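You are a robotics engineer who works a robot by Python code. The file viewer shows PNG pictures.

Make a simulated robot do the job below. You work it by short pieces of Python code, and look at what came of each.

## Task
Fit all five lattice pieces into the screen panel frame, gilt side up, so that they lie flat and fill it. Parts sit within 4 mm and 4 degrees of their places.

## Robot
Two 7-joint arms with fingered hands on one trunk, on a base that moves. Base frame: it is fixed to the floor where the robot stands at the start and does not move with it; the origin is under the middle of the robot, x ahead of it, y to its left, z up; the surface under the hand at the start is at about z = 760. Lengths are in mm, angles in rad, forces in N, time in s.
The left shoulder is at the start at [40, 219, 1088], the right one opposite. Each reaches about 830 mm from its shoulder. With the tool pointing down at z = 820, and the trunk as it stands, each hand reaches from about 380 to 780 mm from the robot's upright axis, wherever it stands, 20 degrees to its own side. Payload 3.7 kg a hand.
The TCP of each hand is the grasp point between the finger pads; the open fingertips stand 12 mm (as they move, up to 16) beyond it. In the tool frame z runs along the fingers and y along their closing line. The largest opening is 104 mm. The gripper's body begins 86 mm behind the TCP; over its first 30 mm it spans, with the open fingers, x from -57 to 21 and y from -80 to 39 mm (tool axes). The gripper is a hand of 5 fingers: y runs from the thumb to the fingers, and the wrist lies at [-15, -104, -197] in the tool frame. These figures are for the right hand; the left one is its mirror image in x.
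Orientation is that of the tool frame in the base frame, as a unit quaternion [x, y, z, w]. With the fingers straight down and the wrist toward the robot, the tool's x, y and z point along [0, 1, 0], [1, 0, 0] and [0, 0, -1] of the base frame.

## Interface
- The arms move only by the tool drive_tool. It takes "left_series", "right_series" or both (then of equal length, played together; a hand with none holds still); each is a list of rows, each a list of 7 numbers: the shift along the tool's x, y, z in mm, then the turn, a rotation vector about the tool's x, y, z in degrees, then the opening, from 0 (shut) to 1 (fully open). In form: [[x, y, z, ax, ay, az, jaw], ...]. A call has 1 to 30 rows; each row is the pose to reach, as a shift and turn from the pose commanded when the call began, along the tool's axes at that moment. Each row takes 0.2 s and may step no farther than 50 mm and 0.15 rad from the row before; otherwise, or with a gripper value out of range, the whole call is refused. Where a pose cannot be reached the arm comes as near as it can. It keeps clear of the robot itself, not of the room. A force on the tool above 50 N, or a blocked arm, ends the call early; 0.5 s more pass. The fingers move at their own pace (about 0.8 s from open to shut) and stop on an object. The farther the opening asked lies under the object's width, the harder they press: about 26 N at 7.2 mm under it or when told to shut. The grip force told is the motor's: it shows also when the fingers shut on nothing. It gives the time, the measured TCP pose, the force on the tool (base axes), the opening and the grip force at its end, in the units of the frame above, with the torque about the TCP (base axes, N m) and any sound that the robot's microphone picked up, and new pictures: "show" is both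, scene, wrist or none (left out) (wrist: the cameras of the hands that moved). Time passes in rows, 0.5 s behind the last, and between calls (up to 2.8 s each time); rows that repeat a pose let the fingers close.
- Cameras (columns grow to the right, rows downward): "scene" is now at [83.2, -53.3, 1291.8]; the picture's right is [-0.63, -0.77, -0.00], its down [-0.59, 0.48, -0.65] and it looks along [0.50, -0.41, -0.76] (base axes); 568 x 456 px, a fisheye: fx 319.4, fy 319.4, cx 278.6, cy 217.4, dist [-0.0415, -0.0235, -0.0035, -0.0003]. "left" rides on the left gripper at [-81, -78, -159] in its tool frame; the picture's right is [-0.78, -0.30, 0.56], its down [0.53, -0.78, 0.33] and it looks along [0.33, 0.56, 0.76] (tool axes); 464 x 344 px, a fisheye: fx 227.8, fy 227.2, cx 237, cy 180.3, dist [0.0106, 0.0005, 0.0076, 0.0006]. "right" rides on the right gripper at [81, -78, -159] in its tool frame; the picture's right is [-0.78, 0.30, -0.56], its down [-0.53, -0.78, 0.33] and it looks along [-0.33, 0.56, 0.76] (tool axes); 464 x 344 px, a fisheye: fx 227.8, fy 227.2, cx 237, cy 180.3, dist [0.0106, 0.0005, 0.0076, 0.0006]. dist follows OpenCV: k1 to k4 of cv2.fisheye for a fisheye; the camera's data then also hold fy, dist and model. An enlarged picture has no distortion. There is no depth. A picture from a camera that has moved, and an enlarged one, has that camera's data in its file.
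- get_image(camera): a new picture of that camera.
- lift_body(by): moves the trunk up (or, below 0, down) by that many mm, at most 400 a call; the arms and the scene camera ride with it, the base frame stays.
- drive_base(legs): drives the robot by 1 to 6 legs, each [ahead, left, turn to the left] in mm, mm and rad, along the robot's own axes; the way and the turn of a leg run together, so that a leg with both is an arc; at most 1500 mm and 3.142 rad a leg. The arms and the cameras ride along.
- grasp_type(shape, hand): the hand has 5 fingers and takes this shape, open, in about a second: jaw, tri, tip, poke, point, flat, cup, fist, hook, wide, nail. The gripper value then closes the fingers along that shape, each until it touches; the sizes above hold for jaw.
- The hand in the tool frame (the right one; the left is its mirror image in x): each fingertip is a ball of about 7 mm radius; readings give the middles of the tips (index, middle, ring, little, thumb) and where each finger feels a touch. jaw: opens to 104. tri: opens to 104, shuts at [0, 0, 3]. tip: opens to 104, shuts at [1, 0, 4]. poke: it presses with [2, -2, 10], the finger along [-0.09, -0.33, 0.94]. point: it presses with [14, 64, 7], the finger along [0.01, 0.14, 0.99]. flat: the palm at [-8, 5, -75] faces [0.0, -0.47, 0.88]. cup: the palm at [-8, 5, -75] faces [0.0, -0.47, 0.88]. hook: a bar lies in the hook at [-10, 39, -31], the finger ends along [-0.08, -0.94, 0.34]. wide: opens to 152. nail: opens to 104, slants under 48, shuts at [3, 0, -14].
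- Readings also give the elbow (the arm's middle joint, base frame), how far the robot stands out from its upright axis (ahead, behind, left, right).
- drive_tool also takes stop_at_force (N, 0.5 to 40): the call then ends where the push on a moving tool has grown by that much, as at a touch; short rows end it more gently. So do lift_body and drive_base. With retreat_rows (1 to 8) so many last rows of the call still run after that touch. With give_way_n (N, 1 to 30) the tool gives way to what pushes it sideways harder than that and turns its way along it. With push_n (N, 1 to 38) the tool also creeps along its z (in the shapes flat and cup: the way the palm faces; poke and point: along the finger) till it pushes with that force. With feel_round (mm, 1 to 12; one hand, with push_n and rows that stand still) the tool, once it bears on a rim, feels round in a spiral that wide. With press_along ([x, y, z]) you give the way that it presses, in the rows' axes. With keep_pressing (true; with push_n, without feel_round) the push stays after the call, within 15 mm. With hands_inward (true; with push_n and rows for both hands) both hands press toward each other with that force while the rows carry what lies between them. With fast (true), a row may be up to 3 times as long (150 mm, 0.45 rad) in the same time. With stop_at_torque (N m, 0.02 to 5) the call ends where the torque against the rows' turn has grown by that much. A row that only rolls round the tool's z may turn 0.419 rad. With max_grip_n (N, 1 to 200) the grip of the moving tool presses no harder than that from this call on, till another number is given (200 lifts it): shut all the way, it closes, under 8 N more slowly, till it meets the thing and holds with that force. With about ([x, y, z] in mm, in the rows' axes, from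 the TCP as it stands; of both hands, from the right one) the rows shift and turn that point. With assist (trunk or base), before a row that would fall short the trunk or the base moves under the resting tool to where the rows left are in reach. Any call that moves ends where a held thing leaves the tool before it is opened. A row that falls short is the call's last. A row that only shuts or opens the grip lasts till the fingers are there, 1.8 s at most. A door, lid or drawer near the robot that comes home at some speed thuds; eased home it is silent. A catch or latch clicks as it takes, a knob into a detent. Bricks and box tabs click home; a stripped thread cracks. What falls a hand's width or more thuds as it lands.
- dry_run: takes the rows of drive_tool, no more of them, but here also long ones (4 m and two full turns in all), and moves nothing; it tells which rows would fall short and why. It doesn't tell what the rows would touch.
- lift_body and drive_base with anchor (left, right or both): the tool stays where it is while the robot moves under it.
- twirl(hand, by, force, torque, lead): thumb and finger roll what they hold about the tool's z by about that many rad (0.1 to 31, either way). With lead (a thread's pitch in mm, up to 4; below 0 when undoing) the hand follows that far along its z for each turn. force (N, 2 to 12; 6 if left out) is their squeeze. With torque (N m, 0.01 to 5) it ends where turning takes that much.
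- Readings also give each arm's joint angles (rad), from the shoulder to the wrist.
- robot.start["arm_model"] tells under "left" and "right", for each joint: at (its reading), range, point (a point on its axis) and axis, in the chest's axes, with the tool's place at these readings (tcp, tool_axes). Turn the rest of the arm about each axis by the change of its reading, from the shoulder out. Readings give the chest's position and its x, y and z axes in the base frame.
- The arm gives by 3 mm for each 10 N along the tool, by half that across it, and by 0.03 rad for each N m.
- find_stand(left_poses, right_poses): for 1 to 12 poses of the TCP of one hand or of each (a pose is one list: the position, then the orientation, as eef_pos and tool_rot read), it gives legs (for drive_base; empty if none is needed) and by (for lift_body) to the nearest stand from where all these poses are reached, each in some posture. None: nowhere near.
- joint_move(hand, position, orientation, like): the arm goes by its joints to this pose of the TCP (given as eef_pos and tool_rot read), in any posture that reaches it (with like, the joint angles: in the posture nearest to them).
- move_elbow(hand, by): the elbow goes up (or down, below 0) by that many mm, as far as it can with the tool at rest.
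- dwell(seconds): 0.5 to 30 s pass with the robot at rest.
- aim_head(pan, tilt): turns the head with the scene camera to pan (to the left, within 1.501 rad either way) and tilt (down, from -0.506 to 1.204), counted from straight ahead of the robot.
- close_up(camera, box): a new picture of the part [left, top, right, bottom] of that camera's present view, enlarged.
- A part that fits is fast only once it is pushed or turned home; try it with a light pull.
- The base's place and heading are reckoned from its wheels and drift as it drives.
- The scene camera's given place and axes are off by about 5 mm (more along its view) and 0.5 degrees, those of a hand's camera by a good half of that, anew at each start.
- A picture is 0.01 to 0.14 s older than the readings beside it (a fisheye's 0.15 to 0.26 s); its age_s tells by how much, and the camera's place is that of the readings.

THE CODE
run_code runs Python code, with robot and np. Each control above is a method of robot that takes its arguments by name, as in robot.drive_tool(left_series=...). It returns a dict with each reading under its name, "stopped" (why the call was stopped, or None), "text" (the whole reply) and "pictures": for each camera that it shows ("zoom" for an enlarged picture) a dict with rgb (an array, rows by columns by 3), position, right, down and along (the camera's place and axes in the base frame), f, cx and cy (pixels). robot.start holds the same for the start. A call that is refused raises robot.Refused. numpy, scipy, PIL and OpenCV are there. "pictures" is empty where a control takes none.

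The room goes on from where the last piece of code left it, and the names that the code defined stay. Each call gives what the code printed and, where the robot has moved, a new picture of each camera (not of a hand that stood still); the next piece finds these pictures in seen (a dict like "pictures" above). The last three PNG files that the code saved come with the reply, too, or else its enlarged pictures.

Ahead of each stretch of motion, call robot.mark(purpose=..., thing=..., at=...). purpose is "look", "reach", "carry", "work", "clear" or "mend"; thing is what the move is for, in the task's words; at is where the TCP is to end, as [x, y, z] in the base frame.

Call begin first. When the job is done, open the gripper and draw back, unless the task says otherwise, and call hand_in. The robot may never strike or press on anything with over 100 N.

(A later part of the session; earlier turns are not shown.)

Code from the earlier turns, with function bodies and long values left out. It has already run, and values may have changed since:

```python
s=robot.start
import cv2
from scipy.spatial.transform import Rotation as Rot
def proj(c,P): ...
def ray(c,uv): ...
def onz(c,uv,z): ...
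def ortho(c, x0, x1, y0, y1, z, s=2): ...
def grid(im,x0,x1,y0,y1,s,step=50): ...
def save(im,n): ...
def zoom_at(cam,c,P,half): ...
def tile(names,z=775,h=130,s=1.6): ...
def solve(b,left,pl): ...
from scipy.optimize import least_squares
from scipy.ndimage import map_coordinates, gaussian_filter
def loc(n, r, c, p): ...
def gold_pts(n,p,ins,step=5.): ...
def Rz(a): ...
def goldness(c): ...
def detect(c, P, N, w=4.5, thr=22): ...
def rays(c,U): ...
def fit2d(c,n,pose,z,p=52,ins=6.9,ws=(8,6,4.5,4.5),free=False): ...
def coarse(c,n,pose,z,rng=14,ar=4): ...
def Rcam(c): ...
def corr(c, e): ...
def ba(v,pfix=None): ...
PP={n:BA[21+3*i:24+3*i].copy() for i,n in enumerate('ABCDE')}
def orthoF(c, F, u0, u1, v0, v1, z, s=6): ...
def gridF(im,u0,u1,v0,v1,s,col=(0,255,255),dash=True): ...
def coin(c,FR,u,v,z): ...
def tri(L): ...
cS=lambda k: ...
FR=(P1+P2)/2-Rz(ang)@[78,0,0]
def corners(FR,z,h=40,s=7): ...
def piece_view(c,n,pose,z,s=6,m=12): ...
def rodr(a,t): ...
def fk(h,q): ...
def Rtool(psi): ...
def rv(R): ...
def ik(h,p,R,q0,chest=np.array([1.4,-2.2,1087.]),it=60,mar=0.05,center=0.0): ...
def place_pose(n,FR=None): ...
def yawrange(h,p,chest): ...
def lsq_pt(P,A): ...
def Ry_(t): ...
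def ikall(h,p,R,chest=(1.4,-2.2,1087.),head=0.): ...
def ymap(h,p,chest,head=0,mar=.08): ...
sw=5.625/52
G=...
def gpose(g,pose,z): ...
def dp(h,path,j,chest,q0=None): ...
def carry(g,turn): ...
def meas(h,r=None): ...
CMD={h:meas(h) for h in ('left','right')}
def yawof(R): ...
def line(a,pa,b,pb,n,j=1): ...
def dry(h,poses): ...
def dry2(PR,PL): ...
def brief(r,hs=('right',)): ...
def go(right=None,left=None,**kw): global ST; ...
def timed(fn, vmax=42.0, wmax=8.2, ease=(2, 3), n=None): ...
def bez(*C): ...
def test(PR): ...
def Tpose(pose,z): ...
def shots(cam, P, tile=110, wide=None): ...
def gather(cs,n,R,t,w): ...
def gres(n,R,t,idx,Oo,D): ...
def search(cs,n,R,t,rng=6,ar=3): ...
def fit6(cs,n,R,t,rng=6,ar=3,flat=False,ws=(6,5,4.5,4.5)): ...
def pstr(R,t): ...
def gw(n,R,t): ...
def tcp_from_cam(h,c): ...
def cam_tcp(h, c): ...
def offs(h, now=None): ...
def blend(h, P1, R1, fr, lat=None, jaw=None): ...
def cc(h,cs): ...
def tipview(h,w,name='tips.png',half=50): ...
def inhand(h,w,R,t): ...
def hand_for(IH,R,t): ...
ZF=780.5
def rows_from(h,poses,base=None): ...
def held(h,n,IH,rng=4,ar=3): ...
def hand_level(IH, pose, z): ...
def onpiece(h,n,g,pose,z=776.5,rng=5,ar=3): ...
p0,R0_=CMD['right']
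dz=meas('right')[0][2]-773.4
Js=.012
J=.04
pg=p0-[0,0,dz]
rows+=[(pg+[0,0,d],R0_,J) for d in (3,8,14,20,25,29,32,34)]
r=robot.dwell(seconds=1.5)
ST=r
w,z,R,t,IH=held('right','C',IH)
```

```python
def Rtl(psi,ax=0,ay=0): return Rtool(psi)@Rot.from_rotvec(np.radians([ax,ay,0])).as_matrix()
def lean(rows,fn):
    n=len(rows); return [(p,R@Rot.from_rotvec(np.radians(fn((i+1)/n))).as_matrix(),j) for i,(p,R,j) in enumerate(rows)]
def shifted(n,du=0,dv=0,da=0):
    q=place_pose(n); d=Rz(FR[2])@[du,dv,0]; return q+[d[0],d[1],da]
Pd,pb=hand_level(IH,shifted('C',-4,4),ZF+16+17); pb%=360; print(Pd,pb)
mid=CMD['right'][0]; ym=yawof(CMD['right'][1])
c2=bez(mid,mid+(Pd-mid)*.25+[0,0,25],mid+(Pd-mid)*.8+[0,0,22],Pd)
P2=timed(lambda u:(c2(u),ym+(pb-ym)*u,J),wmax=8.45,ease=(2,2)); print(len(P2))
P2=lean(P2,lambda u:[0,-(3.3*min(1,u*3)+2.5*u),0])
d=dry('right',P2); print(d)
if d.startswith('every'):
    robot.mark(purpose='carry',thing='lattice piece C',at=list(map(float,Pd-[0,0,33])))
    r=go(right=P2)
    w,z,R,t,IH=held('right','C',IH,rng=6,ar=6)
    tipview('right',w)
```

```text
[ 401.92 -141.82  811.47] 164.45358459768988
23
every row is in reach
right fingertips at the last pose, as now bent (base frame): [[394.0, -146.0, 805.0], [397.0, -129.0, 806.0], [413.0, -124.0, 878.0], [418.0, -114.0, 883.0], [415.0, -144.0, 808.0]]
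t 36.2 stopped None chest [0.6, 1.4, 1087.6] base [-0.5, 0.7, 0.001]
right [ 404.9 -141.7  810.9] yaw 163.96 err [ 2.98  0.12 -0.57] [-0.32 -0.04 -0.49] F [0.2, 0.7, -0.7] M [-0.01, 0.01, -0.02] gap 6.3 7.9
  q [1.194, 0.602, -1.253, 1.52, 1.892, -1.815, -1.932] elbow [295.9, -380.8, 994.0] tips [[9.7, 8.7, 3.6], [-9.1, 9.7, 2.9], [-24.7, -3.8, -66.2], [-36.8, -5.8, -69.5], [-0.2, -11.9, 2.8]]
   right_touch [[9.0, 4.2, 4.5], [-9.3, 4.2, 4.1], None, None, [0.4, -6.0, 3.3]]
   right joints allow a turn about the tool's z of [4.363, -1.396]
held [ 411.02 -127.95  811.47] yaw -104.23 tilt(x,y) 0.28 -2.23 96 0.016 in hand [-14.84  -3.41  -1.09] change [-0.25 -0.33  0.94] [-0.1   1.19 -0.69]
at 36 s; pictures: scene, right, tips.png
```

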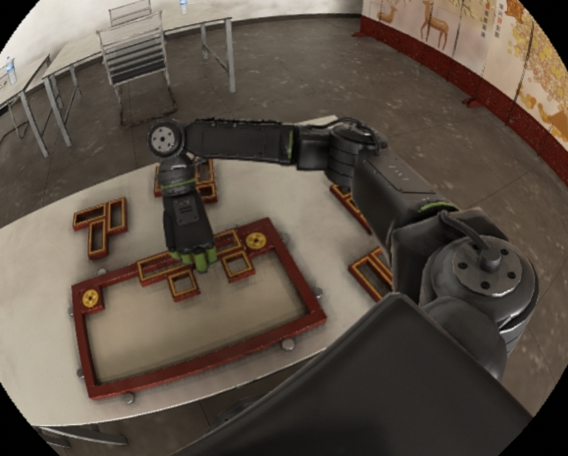

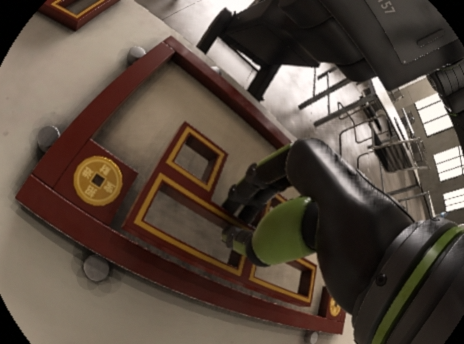

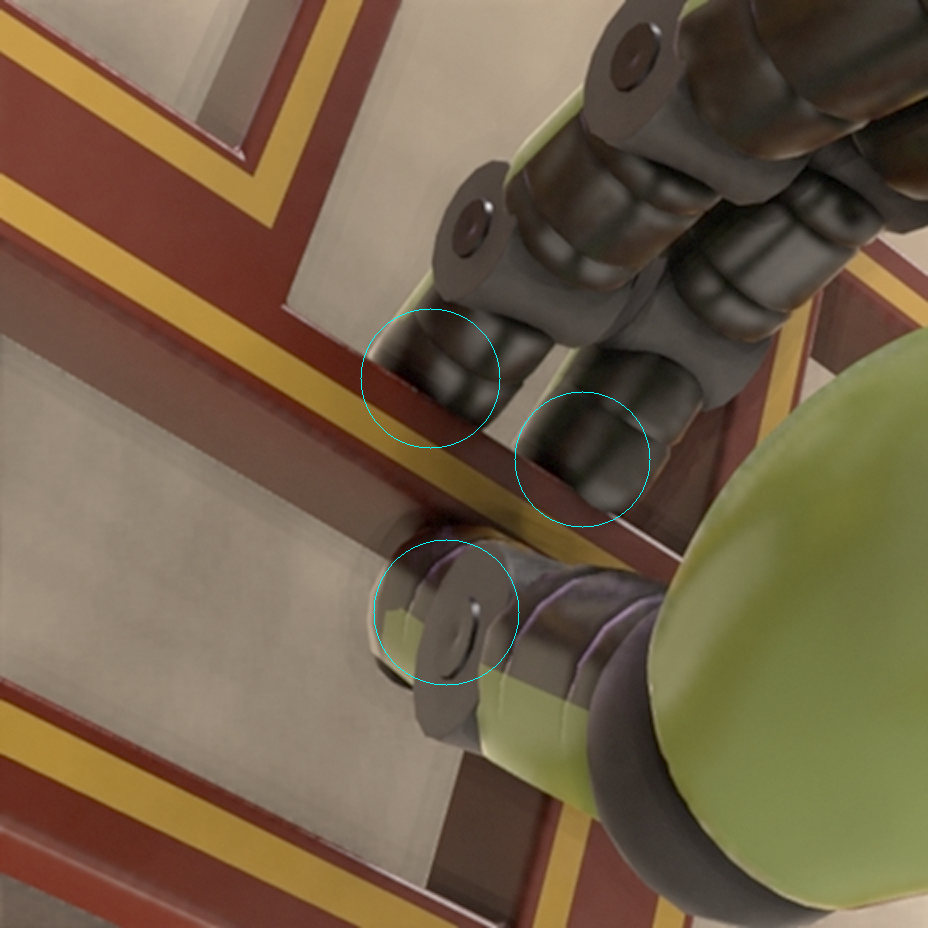

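```python
FP=dict(bar=21.2,dep=16.,out=20.,rb=.8,coin=20.05,cz=.3)
def frame_edges(bar):
    E=[]  # (a,b,normal away from the wood,inner?)
    E+=[((104,-150),(104,150),(-1,0),1),((-104,-202),(-104,202),(1,0),1)]
    for sg in (1,-1):
        E+=[((-98,208*sg),(46,208*sg),(0,-sg),1),((52,160*sg),(52,202*sg),(-1,0),1),((56,156*sg),(98,156*sg),(0,-sg),1)]
        E+=[((-120,(208+bar)*sg),(120,(208+bar)*sg),(0,sg),0),(((104+bar)*sg,-224),((104+bar)*sg,224),(sg,0),0)]
    P=[];N=[];I=[]
    for a,b,n,i in E:
        k=int(max(abs(b[0]-a[0]),abs(b[1]-a[1]))/6)+1
        for u in np.linspace(0,1,k): P.append([a[0]+(b[0]-a[0])*u,a[1]+(b[1]-a[1])*u,0]); N.append([*n,0]); I.append(i)
    return np.array(P,float),np.array(N,float),np.array(I)
def frame_pts(o,fp=None):
    # o: camera place in the frame's axes; silhouette points, normals, kind (0 outer,1 inner,2 coin), low?
    fp=fp or FP; P,N,I=frame_edges(21.); P=P+N*((fp['bar']-21)*(I==0))[:,None]
    dn=((o-P)*N).sum(1); low=dn>0; rb=fp['rb']
    th=np.arctan2(np.abs(dn),o[2]); # lean of the ray from upright
    P=P-N*(rb*(1+np.tan(th)-1/np.cos(th)))[:,None]
    P[low,2]=np.where(I[low]==1,-fp['dep'],-fp['out'])
    an=np.radians(np.arange(0,360,7.5)); n=np.stack([np.cos(an),np.sin(an),0*an],1)
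    for sg in (1,-1):
        P=np.vstack([P,n*fp['coin']+[78,182*sg,fp['cz']]]); N=np.vstack([N,n]); I=np.r_[I,np.full(len(an),2)]; low=np.r_[low,np.zeros(len(an),bool)]
    return P,N,I,low
def detect_edge(c,P,N,I,w):
    if 'rd' not in c:
        im=c['rgb'].astype(float); c['rd']=gaussian_filter(im[...,0]-im[...,1],.6); c['lg']=gaussian_filter(im[...,1],.6); c['ch']=c['rd']/(gaussian_filter(im[...,0],.6)+8); goldness(c)
    H,W=c['rd'].shape; t=np.linspace(-w,w,int(w*10)+1); uv=proj(c,P[:,None]+t[None,:,None]*N[:,None]); ok=np.isfinite(uv).all((1,2)); uv=np.nan_to_num(uv)
    ok&=(uv[...,0].min(1)>2)&(uv[...,0].max(1)<W-3)&(uv[...,1].min(1)>2)&(uv[...,1].max(1)<H-3)
    smp=lambda g,i: map_coordinates(g,[uv[i,:,1],uv[i,:,0]],order=1)
    idx=[];U=[]
    for i in np.where(ok)[0]:
        if I[i]==2:
            v=smp(c['g'],i)
            if v[:4].mean()<25 or v[-4:].mean()>.4*v[:4].mean() or smp(c['ch'],i)[-4:].mean()<.3: continue
        else:
            ch=smp(c['ch'],i); g=smp(c['g'],i)
            if ch[:4].min()<.33 or ch[-4:].max()>.27 or g[:4].max()>22: continue
            v=-smp(c['lg'],i)
            if v[:4].mean()-v[-4:].mean()<25: continue
        d=-np.gradient(gaussian_filter(v,1.)); k=d[3:-3].argmax()+3
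        if I[i]!=2:
            kc=(-np.gradient(gaussian_filter(ch,1.)))[3:-3].argmax()+3; lo=max(3,kc-4); k=lo+d[lo:min(len(t)-3,kc+5)].argmax()
        if not(d[k]>=d[k-1] and d[k]>=d[k+1] and d[k]>0): continue
        tt=t[k]+(t[1]-t[0])*.5*(d[k-1]-d[k+1])/(d[k-1]-2*d[k]+d[k+1]-1e-9)
        idx.append(i); U.append(proj(c,P[i]+N[i]*tt))
    return np.array(idx,int),np.array(U).reshape(-1,2)
def fgather(cs,R,t,w,uselow=True):
    O=[]
    P,N,I,low=frame_pts((cs[0]['position']-t)@R)
    for c in cs:
        idx,U=detect_edge(c,P@R.T+t,N@R.T,I,w)
        if len(idx) and not uselow: U=U[~low[idx]]; idx=idx[~low[idx]]
        if len(idx): O.append((idx,np.tile(c['position'],(len(idx),1)),rays(c,U)))
    return [np.concatenate(x) for x in zip(*O)]
def fres(R,t,idx,Oo,D,fp=None):
    o=(Oo-t)@R; d=D@R; P,N,I,low=frame_pts(o[0],fp); P=P[idx]; X=o+d*((P[:,2]-o[:,2])/d[:,2])[:,None]
    return ((X-P)*N[idx]).sum(1)
def fitframe(cs,R,t,ws=(5,3.5,2.5,2),uselow=False,tiltsig=.3):
    Ri=R
    for w in ws:
        ob=fgather(cs,R,t,w,uselow)
        def f(v):
            R2=Rot.from_rotvec(np.radians(v[3:])).as_matrix()@R
            return np.r_[fres(R2,t+v[:3],*ob),np.degrees(rv(R2@Ri.T))[:2]/tiltsig*.1]
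        o=least_squares(f,np.zeros(6),loss='cauchy',f_scale=.15 if w<3 else .5)
        R=Rot.from_rotvec(np.radians(o.x[3:])).as_matrix()@R; t=t+o.x[:3]
    return R,t,ob,1.48*np.median(np.abs(o.fun))
def fw(R,t): P,N,I,_=frame_pts(np.array([0,0,500.])); return P@R.T+t
def fplot(R,t,ob):
    r=fres(R,t,*ob); P,N,I,low=frame_pts((ob[1][0]-t)@R); P=P[ob[0]];N=N[ob[0]];I=I[ob[0]];low=low[ob[0]]
    key=[(int(i),tuple(n[:2].astype(int)) if i<2 else (int(np.sign(p[1])),), int(round(abs(p@n)/10)) if i<2 else 0,bool(l)) for p,n,i,l in zip(P,N,I,low)]
    for k in sorted(set(key)):
        m=np.array([x==k for x in key]); print('  ',[k[0],[int(x) for x in k[1]],k[2],k[3]],m.sum(),'%.2f %.2f'%(np.median(r[m]),1.48*np.median(np.abs(r[m]-np.median(r[m])))))
Rf,tf=Tpose(FR,ZF)
wr,zr=shots('right',fw(Rf,tf),tile=100); wsx,zs=shots('scene',fw(Rf,tf),tile=90)
print(len(zr),len(zs))
for cam,zz in (('right',zr),('scene',zs)):
    cs=cc(cam,zz); R1,t1,ob,sd=fitframe(cs,Rf,tf); print(cam,pstr(R1,t1),len(ob[0]),sd)
    fplot(R1,t1,fgather(cs,R1,t1,2.5))
    R2,t2,ob,sd=fit6(cs,'C',R,t); Rr,tr=R1.T@R2,R1.T@(t2-t1); print(' piece in frame',pstr(Rr,tr),len(ob[0]),sd)
print(place_pose('C',[0,0,0]))
```

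```text
13 12
right [368.45 -60.31 780.75] yaw -14.38 tilt(x,y) -0.25 -0.15 242 0.2906386682129212
   [0, [-1, 0], 12, False] 17 0.00 0.09
   [0, [0, -1], 23, False] 60 0.00 0.08
   [0, [0, 1], 23, False] 4 0.23 0.30
   [0, [1, 0], 13, True] 73 -0.77 0.15
   [1, [-1, 0], 5, False] 7 -0.06 0.07
   [1, [-1, 0], 10, False] 48 -0.18 0.23
   [1, [0, -1], 16, True] 7 -0.12 0.26
   [1, [0, 1], 16, False] 9 -0.67 0.04
   [1, [1, 0], 10, True] 42 0.22 0.19
   [2, [-1], 0, False] 88 -0.53 1.34
   [2, [1], 0, False] 27 -0.75 0.64
 piece in frame [ 58.16 -55.09  30.35] yaw -89.83 tilt(x,y) 0.99 -1.95 101 0.021304328557057203
scene [367.44 -59.55 783.03] yaw -14.57 tilt(x,y) -0.02 -0.04 293 0.17109209226116945
   [0, [-1, 0], 12, True] 9 -0.63 0.56
   [0, [0, -1], 23, False] 44 0.04 0.09
   [0, [0, 1], 23, False] 53 -0.00 0.09
   [0, [1, 0], 12, False] 70 0.03 0.08
   [1, [-1, 0], 5, True] 17 -0.41 0.13
   [1, [-1, 0], 10, True] 37 0.75 0.13
   [1, [0, -1], 16, True] 2 -0.11 0.01
   [1, [0, -1], 21, True] 20 0.38 0.07
   [1, [1, 0], 10, False] 82 -0.77 0.06
   [2, [-1], 0, False] 67 -0.44 0.65
   [2, [1], 0, False] 60 -0.28 0.46
 piece in frame [ 60.29 -55.03  29.77] yaw -89.71 tilt(x,y) 0.82 -1.93 138 0.025593643036403827
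[ 60.67 -60.67 270.  ]
at 36 s; pictures: 213_zoom.png, 214_zoom.png, 215_zoom.png
```

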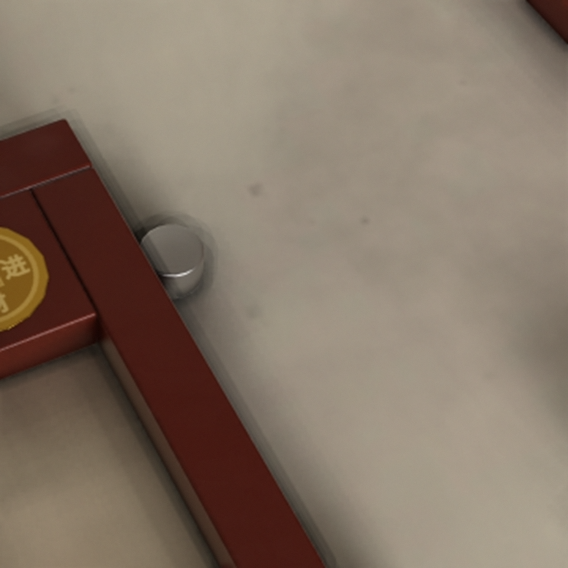

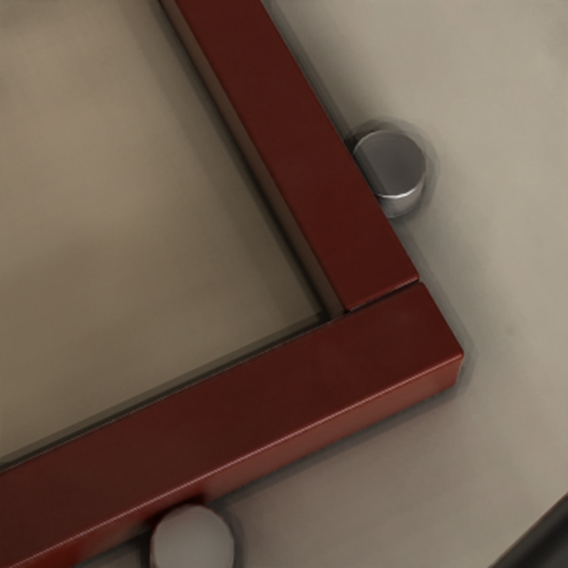

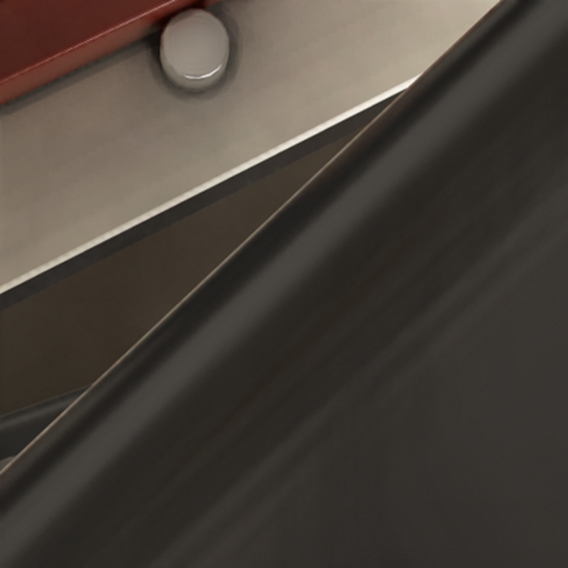

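```python
FP.update(inn=0.)
def frame_pts(o,fp=None):
    fp=fp or FP; P,N,I=frame_edges(21.); P=P+N*((fp['bar']-21)*(I==0)+fp['inn']*(I==1))[:,None]
    dn=((o-P)*N).sum(1); low=dn>0; rb=fp['rb']; th=np.arctan2(np.abs(dn),o[2])
    P=P-N*(rb*(1+np.tan(th)-1/np.cos(th)))[:,None]
    P[low,2]=np.where(I[low]==1,-fp['dep'],-fp['out'])
    an=np.radians(np.arange(0,360,7.5)); n=np.stack([np.cos(an),np.sin(an),0*an],1)
    for sg in (1,-1):
        P=np.vstack([P,n*fp['coin']+[78,182*sg,fp['cz']]]); N=np.vstack([N,n]); I=np.r_[I,np.full(len(an),2)]; low=np.r_[low,np.zeros(len(an),bool)]
    return P,N,I,low
csS=cc('scene',zs); csR=cc('right',zr)
RS,tS,obS,_=fit6(csS,'C',R,t); RR,tR,obR,_=fit6(csR,'C',R,t)
RfS,tfS,_,_=fitframe(csS,Rf,tf); RfR,tfR,_,_=fitframe(csR,Rf,tf)
oS=fgather(csS,RfS,tfS,3); oR=fgather(csR,RfR,tfR,3)
def dT(v,R,t): return Rot.from_rotvec(np.radians(v[3:6])).as_matrix()@R,t+v[:3]
keys=['bar','dep','out','rb','coin','cz','inn']
def joint(v):
    fp=dict(zip(keys,v[18:])); R1,t1=dT(v[:6],RfS,tfS); Rp,tp=dT(v[6:12],RS,tS); Rq,tq=dT(v[12:18],RR,tR)
    R2=Rq@Rp.T@R1; t2=tq+Rq@Rp.T@(t1-tp)
    return np.r_[fres(R1,t1,*oS,fp),fres(R2,t2,*oR,fp),gres('C',Rp,tp,*obS)*3,gres('C',Rq,tq,*obR)*3,(v[21]-.8)*.3]
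o=least_squares(joint,np.r_[np.zeros(18),[FP[k] for k in keys]],loss='soft_l1',f_scale=.15); v=o.x
print(dict(zip(keys,v[18:].round(2))),1.48*np.median(np.abs(o.fun)))
FP=dict(zip(keys,v[18:]))
R1,t1=dT(v[:6],RfS,tfS); Rp,tp=dT(v[6:12],RS,tS); Rq,tq=dT(v[12:18],RR,tR); R2=Rq@Rp.T@R1; t2=tq+Rq@Rp.T@(t1-tp)
print(pstr(R1,t1),'|',pstr(R2,t2),'| piece',pstr(R1.T@Rp,R1.T@(tp-t1)))
fplot(R1,t1,oS); print(); fplot(R2,t2,oR)
for cam,cs in (('right',csR),('scene',csS)):
    R1,t1,ob,sd=fitframe(cs,Rf,tf,uselow=True,ws=(5,3.5,2.5,2.5,2.5)); print(cam,pstr(R1,t1),len(ob[0]),sd)
    R2,t2,ob,sd=fit6(cs,'C',R,t); Rr,tr=R1.T@R2,R1.T@(t2-t1); print(' piece in frame',pstr(Rr,tr),len(ob[0]),sd)
save(np.zeros((4,4,3),np.uint8),'n.png')
```

```text
{'bar': np.float64(21.73), 'dep': np.float64(14.35), 'out': np.float64(13.16), 'rb': np.float64(-1.83), 'coin': np.float64(19.8), 'cz': np.float64(1.87), 'inn': np.float64(-1.24)} 0.10837930000869278
[368.24 -59.56 779.89] yaw -14.56 tilt(x,y) 0.01 0.03 | [367.3  -59.71 778.44] yaw -14.47 tilt(x,y) -0.06 -0.17 | piece [ 59.53 -55.22  32.92] yaw -89.73 tilt(x,y) 0.78 -2.01
   [0, [-1, 0], 13, True] 9 0.04 0.54
   [0, [0, -1], 23, False] 45 0.00 0.08
   [0, [0, 1], 23, False] 54 -0.04 0.10
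   [0, [1, 0], 13, False] 70 -0.01 0.09
   [1, [-1, 0], 5, True] 16 -0.61 0.10
   [1, [-1, 0], 10, True] 44 0.27 0.17
   [1, [0, -1], 16, True] 1 -0.23 0.00
   [1, [0, -1], 21, True] 23 0.03 0.07
   [1, [1, 0], 10, False] 86 -0.02 0.07
   [2, [-1], 0, False] 67 -0.01 0.14
   [2, [1], 0, False] 59 -0.00 0.23

   [0, [-1, 0], 13, False] 17 -0.04 0.08
   [0, [0, -1], 23, False] 63 0.04 0.08
   [0, [0, 1], 23, False] 6 0.86 0.04
   [0, [1, 0], 13, True] 81 0.01 0.09
   [1, [-1, 0], 5, False] 7 0.00 0.05
   [1, [-1, 0], 11, False] 47 -0.35 0.14
   [1, [0, -1], 16, True] 8 -0.93 0.25
   [1, [0, 1], 16, False] 9 0.43 0.05
   [1, [1, 0], 10, True] 42 -0.01 0.04
   [2, [-1], 0, False] 86 -0.03 0.18
   [2, [1], 0, False] 27 0.06 0.22
right [367.3  -59.73 778.42] yaw -14.47 tilt(x,y) -0.10 -0.18 369 0.10857079915518625
 piece in frame [ 59.5  -55.19  32.84] yaw -89.74 tilt(x,y) 0.84 -1.96 101 0.021304328557057203
scene [368.24 -59.58 779.84] yaw -14.56 tilt(x,y) 0.02 0.02 447 0.12582412192382947
 piece in frame [ 59.46 -55.2   33.06] yaw -89.72 tilt(x,y) 0.79 -2.00 138 0.025593643036403827
at 36 s; pictures: none, as the robot has not moved
```

```python
def orthoT(cs,R,t,u0,u1,v0,v1,z=0,s=6):
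    us=u1-(np.arange(int((u1-u0)*s))+.5)/s; vs=v1-(np.arange(int((v1-v0)*s))+.5)/s
    U,V=np.meshgrid(us,vs,indexing='ij'); P=np.stack([U,V,0*U+z],-1)@R.T+t
    out=np.zeros(U.shape+(3,),np.uint8); best=np.zeros(U.shape)
    for c in cs:
        uv=np.nan_to_num(proj(c,P),nan=-10).astype(np.float32); H,W=c['rgb'].shape[:2]
        m=np.minimum(np.minimum(uv[...,0],W-1-uv[...,0]),np.minimum(uv[...,1],H-1-uv[...,1]))
        im=cv2.remap(np.ascontiguousarray(c['rgb']),uv[...,0],uv[...,1],cv2.INTER_CUBIC); k=m>best; out[k]=im[k]; best[k]=m[k]
    return (255*(out/255.)**.75).astype(np.uint8)
RfR,tfR,_,_=fitframe(csR,Rf,tf,uselow=True,ws=(5,3.5,2.5,2.5,2.5)); RfS,tfS,_,_=fitframe(csS,Rf,tf,uselow=True,ws=(5,3.5,2.5,2.5,2.5))
print((csR[0]['position']-tfR)@RfR,(csS[0]['position']-tfS)@RfS)
b=(40,132,-236,-144)
rowsI=[]
for zz in (1.8,0.8):
    rowsI.append(np.hstack([gridF(orthoT(cs,R_,t_,*b,zz,7),*b,7) for cs,R_,t_ in ((csR,RfR,tfR),(csS,RfS,tfS))]))
save(np.vstack(rowsI),'c.png')
```

```text
[ 131.21 -168.46  180.85] [-279.28  -63.81  510.8 ]
at 36 s; pictures: c.png
```

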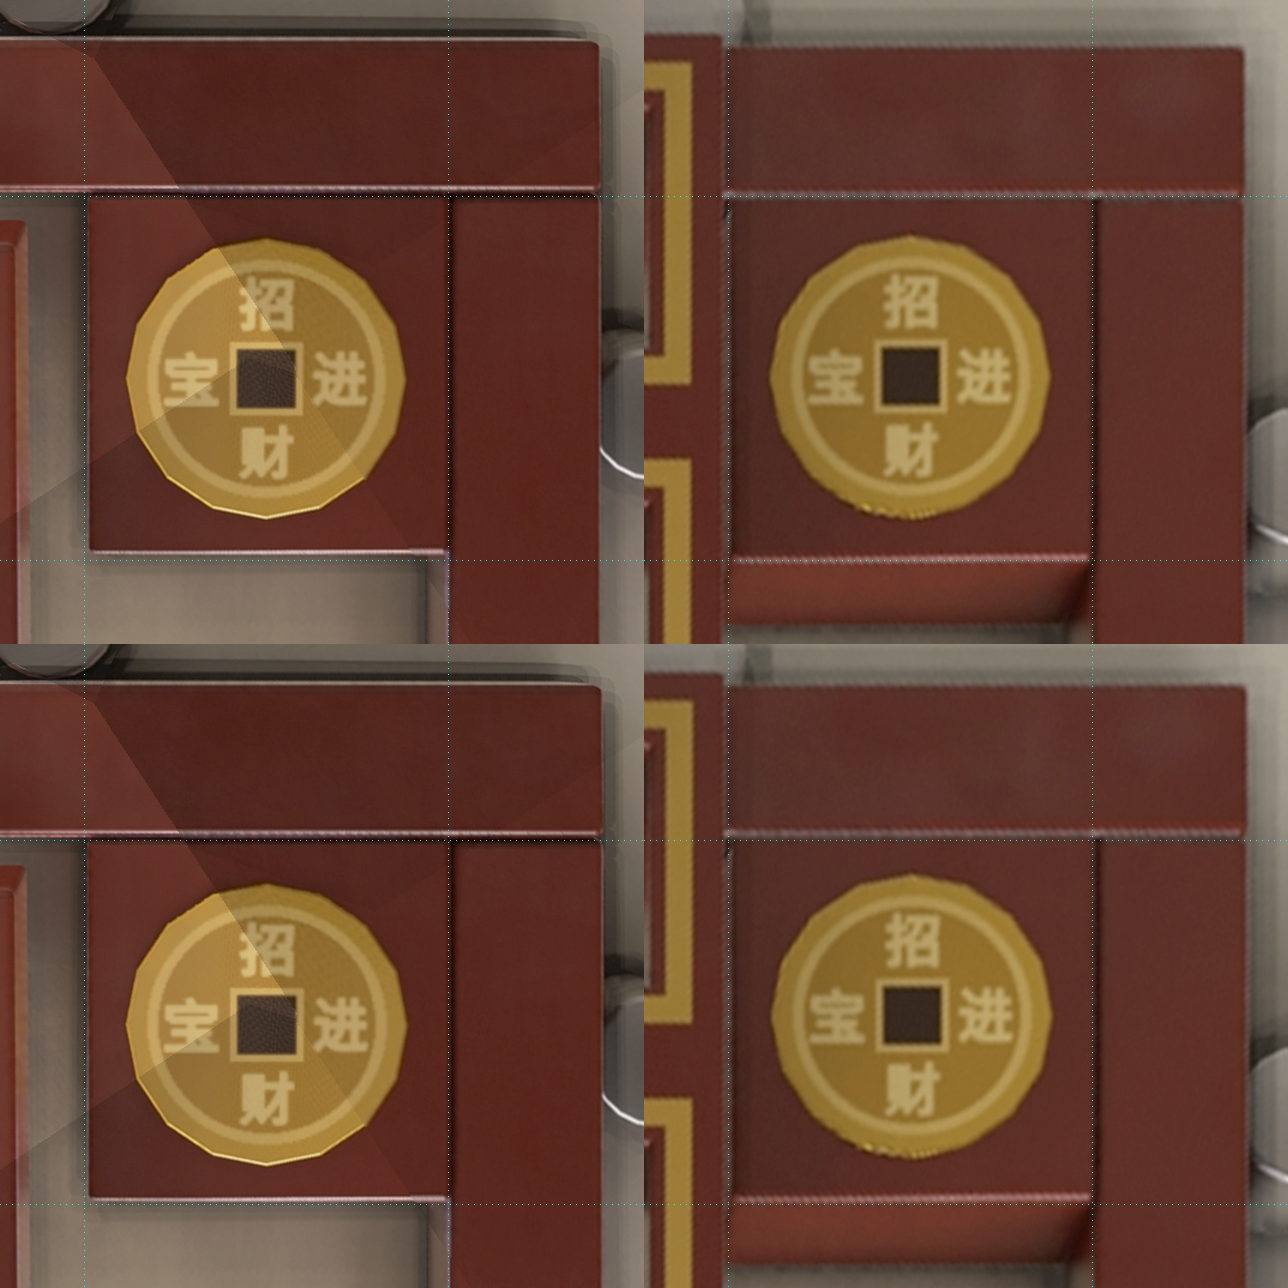

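```python
ZTOP=.8
PLACED={}
def look(h,n,IHg=None,cam=None,rng=4,ar=3,guess=None,verbose=True):
    # pose of piece n in the frame's axes, from camera cam
    cam=cam or h; w=robot.get_image(camera=cam)['pictures'][cam]
    if guess is None:
        wh=w if cam==h else robot.get_image(camera=h)['pictures'][h]
        p,Rt=cam_tcp(h,wh); R,t=Rt@IHg[0],p+Rt@IHg[1]
    else: R,t=guess
    Rf,tf=Tpose(FR,779.5)
    w,z=shots(cam,np.vstack([fw(Rf,tf),gw(n,R,t)]),tile=100 if cam!='scene' else 90,wide=w); cs=cc(cam,z)
    R,t,ob,sd=fit6(cs,n,R,t,rng=rng,ar=ar,ws=(7,6,5,4.5,4.5))
    R1,t1,ob1,sd1=fitframe(cs,Rf,tf,uselow=True,ws=(6,5,3.5,2.5,2.5,2.5))
    out=dict(w=w,cs=cs,R=R,t=t,Rf=R1,tf=t1,Rr=R1.T@R,tr=R1.T@(t-t1))
    if verbose: print(cam,'frame',pstr(R1,t1),len(ob1[0]),round(sd1,2),'| piece pts',len(ob[0]),round(sd,3)); print('  ',n,off(n,out['Rr'],out['tr']))
    if cam==h: out['IH']=inhand(h,w,R,t)
    return out
def nominal(n,du=0,dv=0,da=0,dz=0):
    q=place_pose(n,[0,0,0]); return Rz(q[2]+da),np.array([q[0]+du,q[1]+dv,ZTOP+dz])
def off(n,Rr,tr):
    Rn,tn=nominal(n); e=np.degrees(rv(Rr@Rn.T)); return 'off (u,v,z) %s turn %.2f tilt about u,v %.2f %.2f'%(np.round(tr-tn,2),e[2],e[0],e[1])
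def cmd_for(h,L,Rr,tr):
    # hand command that brings the held piece to (Rr,tr) in the frame's axes
    Rw,tw=L['Rf']@Rr,L['tf']+L['Rf']@tr; dR=Rw@L['R'].T
    ph=L['t']-L['R']@(L['IH'][0].T@L['IH'][1])
    return CMD[h][0]+(tw+dR@(ph-L['t'])-ph),dR@CMD[h][1]
def blank(): save(np.zeros((2,2,3),np.uint8),'n.png')
L=look('right','C',IH)
rows=[]
def mixrow(A,B,l,f,j):
    return (A[0]+(B[0]-A[0])*[l,l,f],Rot.from_rotvec(rv(B[1]@A[1].T)*l).as_matrix()@A[1],j)
A=CMD['right']; B=cmd_for('right',L,*nominal('C',-2,1.5,0,10)); Cc=cmd_for('right',L,*nominal('C',1.8,0,0,-1.0))
rows=[mixrow(A,B,l,f,J) for l,f in ((.4,.12),(.85,.32),(1,.55),(1,.78),(1,1))]+[mixrow(B,Cc,l,f,J) for l,f in ((.3,.35),(.65,.62),(.9,.85),(1,1))]
r=go(right=rows,stop_at_force=7)
L=look('right','C',L['IH'],ar=4); LS=look('right','C',L['IH'],cam='scene')
b=(-10,130,-180,80); save(gridF(orthoT(L['cs'],L['Rf'],L['tf'],*b,ZTOP,5),*b,5),'c.png')
```

```text
right frame [367.29 -59.7  778.4 ] yaw -14.47 tilt(x,y) -0.09 -0.17 373 0.11 | piece pts 127 0.03
   C off (u,v,z) [-1.21  5.49 31.97] turn 0.22 tilt about u,v 0.87 -1.90
t 38.5 stopped None chest [1.6, 1.2, 1087.9] base [-0.5, 0.7, 0.001]
right [ 405.6 -145.9  778.6] yaw 164.03 err [ 2.18  2.03 -0.26] [-0.42 -0.16 -0.17] F [-3.2, 1.6, 2.0] M [0.01, 0.04, 0.0] gap 7.1 10.1
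  q [1.147, 0.581, -1.274, 1.442, 1.857, -1.81, -2.002] elbow [293.0, -377.9, 982.7] tips [[9.3, 10.1, 4.4], [-9.1, 9.7, 2.9], [-24.7, -3.8, -66.2], [-36.8, -5.8, -69.5], [-0.7, -10.6, 2.1]]
   right_touch [[8.3, 4.2, 3.0], [-9.4, 4.8, 4.1], None, None, [1.0, -5.6, 3.1]]
   right joints allow a turn about the tool's z of [4.363, -1.396]
right frame [367.34 -59.57 778.23] yaw -14.44 tilt(x,y) -0.14 0.18 193 0.08 | piece pts 132 0.02
   C off (u,v,z) [1.03 0.39 1.17] turn -0.03 tilt about u,v 0.01 -0.09
scene frame [368.42 -59.46 779.82] yaw -14.56 tilt(x,y) -0.00 0.04 452 0.12 | piece pts 145 0.027
   C off (u,v,z) [0.89 0.39 0.89] turn 0.00 tilt about u,v -0.02 -0.11
at 38 s; pictures: scene, right, c.png
```

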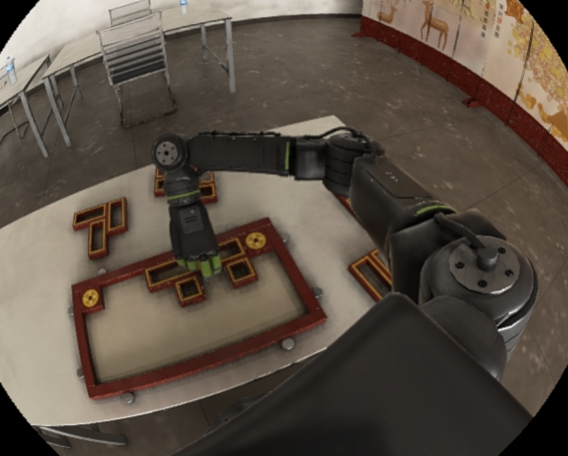

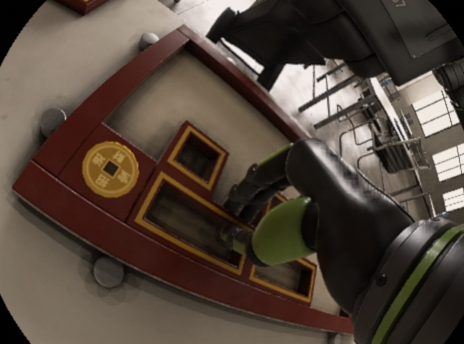

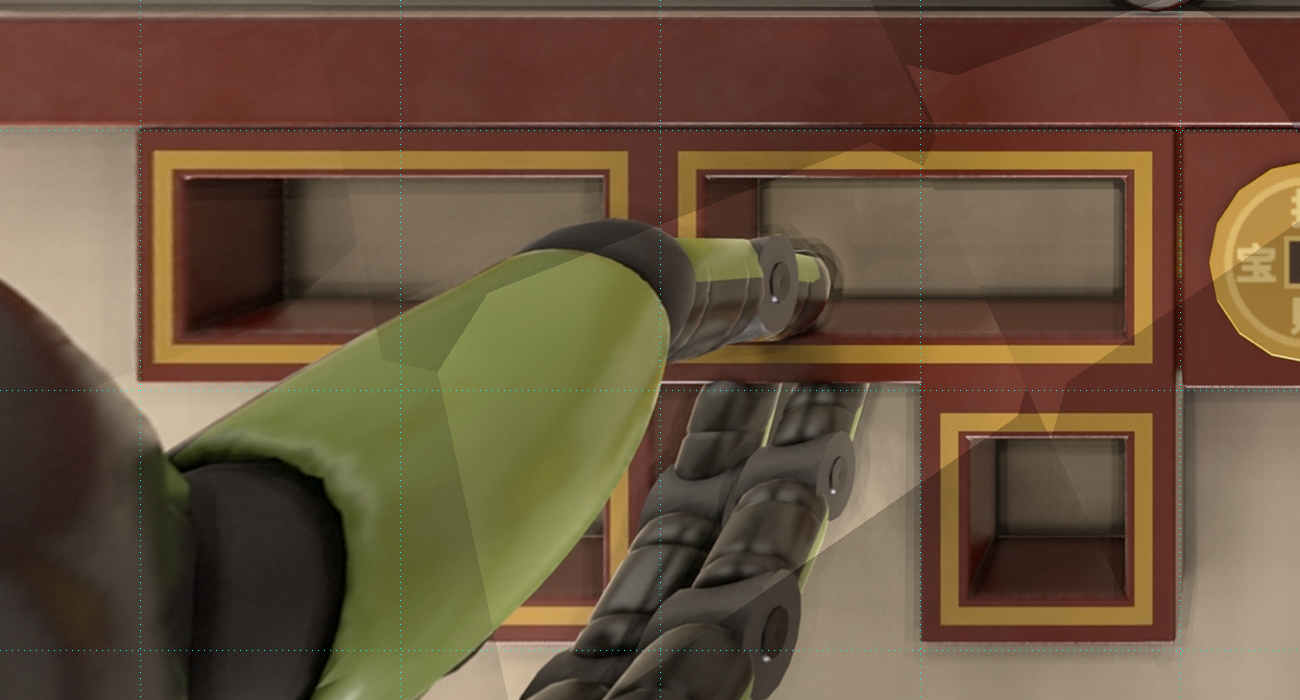

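```python
ZTOP=1.8
p0,R0_=CMD['right']; back=Rz(FR[2])@[-.7,0,0]
robot.mark(purpose='clear',thing='lattice piece C',at=list(map(float,p0+[0,0,28])))
r=go(right=[(p0+back,R0_,.2),(p0+back,R0_,.2)]+[(p0+back+[0,0,d],R0_,.2) for d in (4,14,28)])
def placed(n,cam='scene'):
    Rn,tn=nominal(n); Rf,tf=Tpose(FR,779.5); return look(None,n,cam=cam,guess=(Rf@Rn,tf+Rf@tn))
L=placed('C'); L=placed('C','right'); blank()
```

```text
t 41.3 stopped None chest [2.1, 0.4, 1086.2] base [-0.5, 0.7, 0.001]
right [ 404.3 -146.4  804. ] yaw 164.03 err [ 1.56  1.36 -2.86] [-0.29 -0.34 -0.18] F [-0.4, -0.8, 0.1] M [0.0, -0.02, -0.04] gap 21.6 0.1
  q [1.218, 0.604, -1.306, 1.487, 1.929, -1.812, -1.958] elbow [298.9, -384.2, 998.9] tips [[9.1, 17.9, 3.6], [-8.0, 16.7, 3.8], [-24.9, -7.8, -55.0], [-36.6, -7.3, -62.6], [0.4, -18.3, 3.3]]
   right joints allow a turn about the tool's z of [4.363, -1.396]
scene frame [368.21 -59.41 779.97] yaw -14.56 tilt(x,y) -0.02 0.01 452 0.13 | piece pts 150 0.089
   C off (u,v,z) [ 0.93  0.36 -0.09] turn -0.00 tilt about u,v 0.05 -0.20
right frame [367.17 -58.93 786.95] yaw -14.42 tilt(x,y) -0.19 -0.05 223 0.11 | piece pts 137 0.023
   C off (u,v,z) [0.95 0.39 0.04] turn -0.03 tilt about u,v 0.02 -0.05
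at 41 s; pictures: scene, right
```

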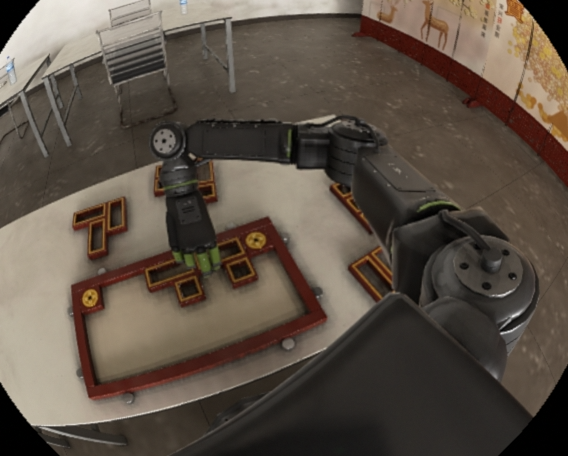

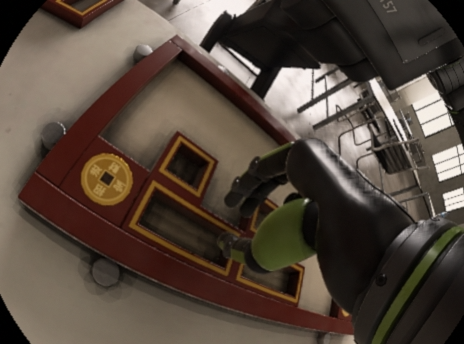

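```python
PLACED['C']=(L['Rr'],L['tr'])
G['D_dbl']=('D',1.06,1.5,-90,21); G['D_sgl']=('D',.5+sw,.97,0,9.75)
def arcpath(a,b,bulge=0,z=0):
    m=(a+b)/2; d=m[:2]-[40,-219]; d=d/np.linalg.norm(d); return bez(a,m+np.r_[d*bulge*2,z*2],b)
def seg(a,pa,b,pb,n,bulge=0,z=0,j=.3):
    f=arcpath(np.array(a,float),np.array(b,float),bulge,z); return [(f(t),Rtool(pa+(pb-pa)*t),j) for t in np.linspace(0,1,n+1)[1:]]
p0=CMD['right'][0]; y0=yawof(CMD['right'][1]); up=np.array([0,0,35.])
ae,pae=gpose('E_dbl',PP['E'],773); be,pbe=gpose('E_dbl',place_pose('E'),777)
for g in ('D_dbl','D_sgl'):
  for bl in (0,40,80):
    a,pa=gpose(g,PP['D'],773); b,pb=gpose(g,place_pose('D'),777); pb=pa+(pb-pa)%360
    P=seg(p0,y0,a+up,pa,7)+[(a,Rtool(pa),.3)]+seg(a+up,pa,b+up,pb,7,bl)+[(b,Rtool(pb),.3)]
    P2=seg(b+up,pb,ae+up,pae,5,bl)+[(ae,Rtool(pae),.3)]+seg(ae+up,pae,be+up,pbe,6,bl)+[(be,Rtool(pbe),.3)]
    print(g,bl,a,b,dry('right',P+P2).split('\n')[0][:200])
print(ae,be)
```

```text
D_dbl 0 [ 321.77 -573.45  773.  ] [ 319.91 -154.43  777.  ] every row is in reach
D_dbl 40 [ 321.77 -573.45  773.  ] [ 319.91 -154.43  777.  ] every row is in reach
D_dbl 80 [ 321.77 -573.45  773.  ] [ 319.91 -154.43  777.  ] every row is in reach
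D_sgl 0 [ 349.63 -550.31  773.  ] [ 290.25 -175.2   777.  ] every row is in reach
D_sgl 40 [ 349.63 -550.31  773.  ] [ 290.25 -175.2   777.  ] every row is in reach
D_sgl 80 [ 349.63 -550.31  773.  ] [ 290.25 -175.2   777.  ] every row is in reach
[ 174.6  -401.15  773.  ] [309.43 -44.26 777.  ]
at 41 s; pictures: scene
```

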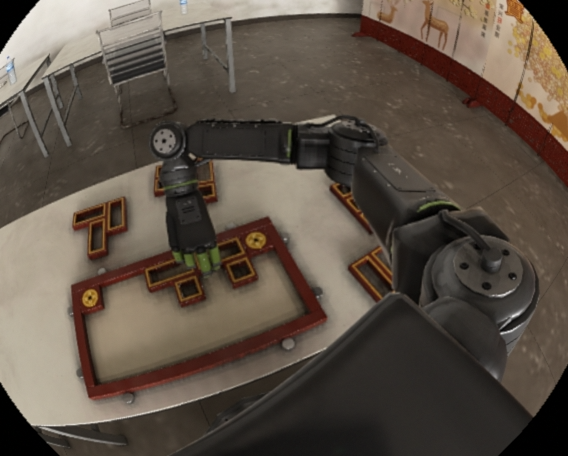

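```python
def sim(h,q,poses,chest,mar=.18,center=0.,sub=4):
    q=np.array(q,float); p0,R0_,_,_=fk(h,q); p0=p0+chest; out=[]
    for p,R,_ in poses:
        w=rv(R@R0_.T); k=max(sub,int(np.linalg.norm(w)/.05),int(np.linalg.norm(p-p0)/10))
        for t in np.linspace(0,1,k+1)[1:]:
            q,ok,pts=ik(h,p0+(p-p0)*t,Rot.from_rotvec(w*t).as_matrix()@R0_,q,chest,it=9,mar=mar,center=center)
        out.append((q.copy(),ok,pts[3])); p0,R0_=p,R
    return out
ch=np.array([2,0,1086.5])
for cen in (0,.01,.03):
    print('start->C hover',cen,sim('right',s['right_joint angles'],line(np.array(s['right_eef_pos']),0,[596,-488,819],-107.3,16),ch,center=cen)[-1])
    print('C carry',cen,sim('right',[0.574,1.0,-0.482,1.758,0.754,-1.276,0.618],line(np.array([527.8,-384.4,808.7]),-10.4,[404.9,-141.7,810.9],164,16),ch,center=cen)[-1])
print('true: [1.222 .436 -.59 .553 .054 -1.777 1.676] (321,-343,1001); [1.194 .602 -1.253 1.52 1.892 -1.815 -1.932] (296,-381,994)')
for g in ('D_dbl','D_sgl'):
  for bl in (0,50):
    a,pa=gpose(g,PP['D'],773); b,pb=gpose(g,place_pose('D'),777); pb=pa+(pb-pa)%360
    P=seg(p0,y0,a+up,pa,7)+[(a,Rtool(pa),.3)]+seg(a+up,pa,b+up,pb,7,bl)+[(b,Rtool(pb),.3)]
    P+=seg(b+up,pb,ae+up,pae,5,bl)+[(ae,Rtool(pae),.3)]+seg(ae+up,pae,be+up,pbe,6,bl)+[(be,Rtool(pbe),.3)]
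    o=sim('right',ST['right_joint angles'],P,ch,center=.01)
    print(g,bl,all(x[1] for x in o),[int(x[2][2]) for x in o])
    for k in (7,15,21,28): print('   ',o[k][0],o[k][2].round())
```

```text
start->C hover 0 (array([ 1.32,  0.5 , -1.07,  0.52,  0.51, -1.72,  1.79]), np.True_, array([ 320.65, -354.25, 1026.71]))
C carry 0 (array([ 1.27,  0.56, -1.36,  1.47,  1.92, -1.83, -1.9 ]), np.True_, array([ 307.81, -369.62, 1008.44]))
start->C hover 0.01 (array([-0.97,  2.39,  0.39,  1.37,  1.64, -1.2 ,  2.28]), np.False_, array([ 245.84, -428.47, 1206.14]))
C carry 0.01 (array([ 1.27,  0.56, -1.36,  1.47,  1.92, -1.83, -1.9 ]), np.True_, array([ 307.93, -369.69, 1008.98]))
start->C hover 0.03 (array([-0.97,  2.39,  0.39,  1.37,  1.64, -1.2 ,  2.28]), np.False_, array([ 245.84, -428.47, 1206.14]))
C carry 0.03 (array([ 1.28,  0.56, -1.38,  1.47,  1.93, -1.82, -1.9 ]), np.True_, array([ 308.46, -369.97, 1011.36]))
true: [1.222 .436 -.59 .553 .054 -1.777 1.676] (321,-343,1001); [1.194 .602 -1.253 1.52 1.892 -1.815 -1.932] (296,-381,994)
D_dbl 0 False [1014, 1041, 1085, 1119, 1120, 1106, 1087, 1079, 1101, 1112, 1112, 1106, 1088, 1061, 1035, 1022, 1060, 1092, 1123, 1142, 1151, 1140, 1141, 1117, 1080, 1048, 1028, 1011, 992]
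    [ 0.99  1.57 -1.39  1.86  0.89 -1.54  2.18] [  60. -534. 1080.]
    [ 1.03  1.2  -1.42  2.27  1.4  -0.81 -0.33] [ 156. -506. 1023.]
    [ 1.07  2.   -1.71  2.09  2.25 -0.96 -1.81] [ -62. -513. 1141.]
    [ 1.14  0.83 -1.55  2.29  1.05 -0.9   0.18] [ 248. -438.  993.]
D_dbl 50 True [1014, 1041, 1085, 1119, 1120, 1106, 1087, 1079, 1092, 1098, 1102, 1100, 1086, 1059, 1024, 1012, 1049, 1077, 1108, 1140, 1166, 1152, 1138, 1104, 1066, 1031, 1002, 976, 960]
    [ 0.99  1.57 -1.39  1.86  0.89 -1.54  2.18] [  60. -534. 1080.]
    [ 0.93  1.19 -1.3   2.27  1.39 -0.85 -0.34] [ 152. -505. 1012.]
    [ 0.96  2.   -1.63  2.09  2.3  -0.92 -1.85] [ -53. -513. 1153.]
    [ 0.97  0.82 -1.36  2.29  1.05 -1.    0.11] [ 234. -435.  961.]
D_sgl 0 False [1011, 1026, 1050, 1080, 1109, 1133, 1153, 1138, 1143, 1124, 1105, 1081, 1052, 1026, 1010, 998, 1030, 1058, 1095, 1131, 1154, 1143, 1144, 1118, 1080, 1046, 1025, 1008, 989]
    [ 0.7   1.83 -1.31  1.82  1.32 -0.33  0.44] [   5. -528. 1139.]
    [ 1.15  0.84 -1.43  1.96  1.88 -1.64 -1.77] [ 249. -440.  999.]
    [ 1.04  2.   -1.69  2.09  2.26 -0.95 -1.82] [ -60. -513. 1144.]
    [ 1.12  0.83 -1.53  2.29  1.05 -0.91  0.18] [ 247. -438.  990.]
D_sgl 50 True [1011, 1026, 1050, 1080, 1109, 1133, 1153, 1138, 1131, 1107, 1085, 1063, 1040, 1020, 1004, 993, 1025, 1047, 1078, 1120, 1159, 1147, 1133, 1102, 1067, 1036, 1008, 983, 967]
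    [ 0.7   1.83 -1.31  1.82  1.32 -0.33  0.44] [   5. -528. 1139.]
    [ 1.12  0.84 -1.4   1.96  1.87 -1.67 -1.77] [ 247. -439.  993.]
    [ 1.01  2.   -1.67  2.09  2.27 -0.94 -1.83] [ -57. -513. 1147.]
    [ 1.    0.82 -1.4   2.29  1.05 -0.98  0.12] [ 237. -436.  967.]
at 41 s; pictures: none, as the robot has not moved
```

```python
G['D_wide']=('D',1.04,1.5+(61.75/2-10.5)/52,-90,61.75)
def sm(u): u=np.clip(u,0,1); return u*u*(3-2*u)
def settle(rows,f=.85):
    # split the last step so that the hand is at rest when the picture is taken
    (p1,R1,j1),(p2,R2,j2)=rows[-2],rows[-1]
    return rows[:-1]+[(p1+(p2-p1)*f,Rot.from_rotvec(rv(R2@R1.T)*f).as_matrix()@R1,j2),rows[-1]]
a,pa=gpose('D_wide',PP['D'],773); b,pb=gpose('D_wide',place_pose('D'),777); pb=pa+(pb-pa)%360
p0=CMD['right'][0]; y0=yawof(CMD['right'][1]); pre=a+[8,14,58]; ypre=y0-226; JO=.73
f=bez(p0,p0+[30,-120,50],pre+[60,130,15],pre)
PR=settle(timed(lambda u:(f(u),y0+(ypre-y0)*u,.2+(JO-.2)*sm(u*1.5)),wmax=8.55,ease=(1,3))); print(len(PR),a,pa,ypre)
d=dry('right',PR[2::3]+[PR[-1],(a+[0,0,25],Rtool(pa),JO),(a,Rtool(pa),JO)]+seg(a+up,pa,b+up,pb,8,30)+[(b,Rtool(pb),.3)]); print(d)
d2=dry('right',PR); print(d2)
if d.startswith('every') and d2.startswith('every'):
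    robot.mark(purpose='reach',thing='lattice piece D',at=list(map(float,a)))
    r=go(right=PR)
    w,z,R,t=onpiece('right','D','D_wide',PP['D']); blank()
```

```text
30 [ 319.32 -593.7   773.  ] -99.83034896539068 -61.78339862278847
every row is in reach
right fingertips at the last pose, as now bent (base frame): [[323.0, -114.0, 771.0], [339.0, -119.0, 771.0], [349.0, -146.0, 830.0], [360.0, -150.0, 837.0], [322.0, -151.0, 772.0]]
every row is in reach
right fingertips at the last pose, as now bent (base frame): [[345.0, -590.0, 827.0], [329.0, -597.0, 827.0], [303.0, -584.0, 886.0], [292.0, -589.0, 893.0], [320.0, -563.0, 828.0]]
t 48.3 stopped None chest [0.9, -1.4, 1087.4] base [-0.5, 0.7, 0.001]
right [ 328.5 -578.8  831.4] yaw -61.65 err [1.18 0.9  0.4 ] [-0.19 -0.17  0.13] F [0.2, -0.2, -0.7] M [0.02, 0.0, 0.0] gap 74.9 0.0
  q [1.011, 1.829, -1.335, 2.023, 0.866, -1.133, 1.562] elbow [-12.6, -530.3, 1126.8] tips [[9.0, 44.6, 3.8], [-9.4, 45.3, 4.4], [-24.9, -7.8, -55.0], [-36.6, -7.3, -62.6], [-0.2, -46.5, 2.9]]
   right joints allow a turn about the tool's z of [1.92, -0.698]
D [ 320.56 -537.4   776.52] yaw -9.70 tilt(x,y) -0.08 0.03 151 0.023
tcp by cam [ 327.32 -577.82  830.17] -61.56 read [ 328.5 -578.8  831.4]
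tips from wall middle, top (tool axes): [ 41.52  13.26 -50.11] [ 27.49  25.17 -49.41] [-21.98 -52.71 -50.42]
at 48 s; pictures: scene, right
```

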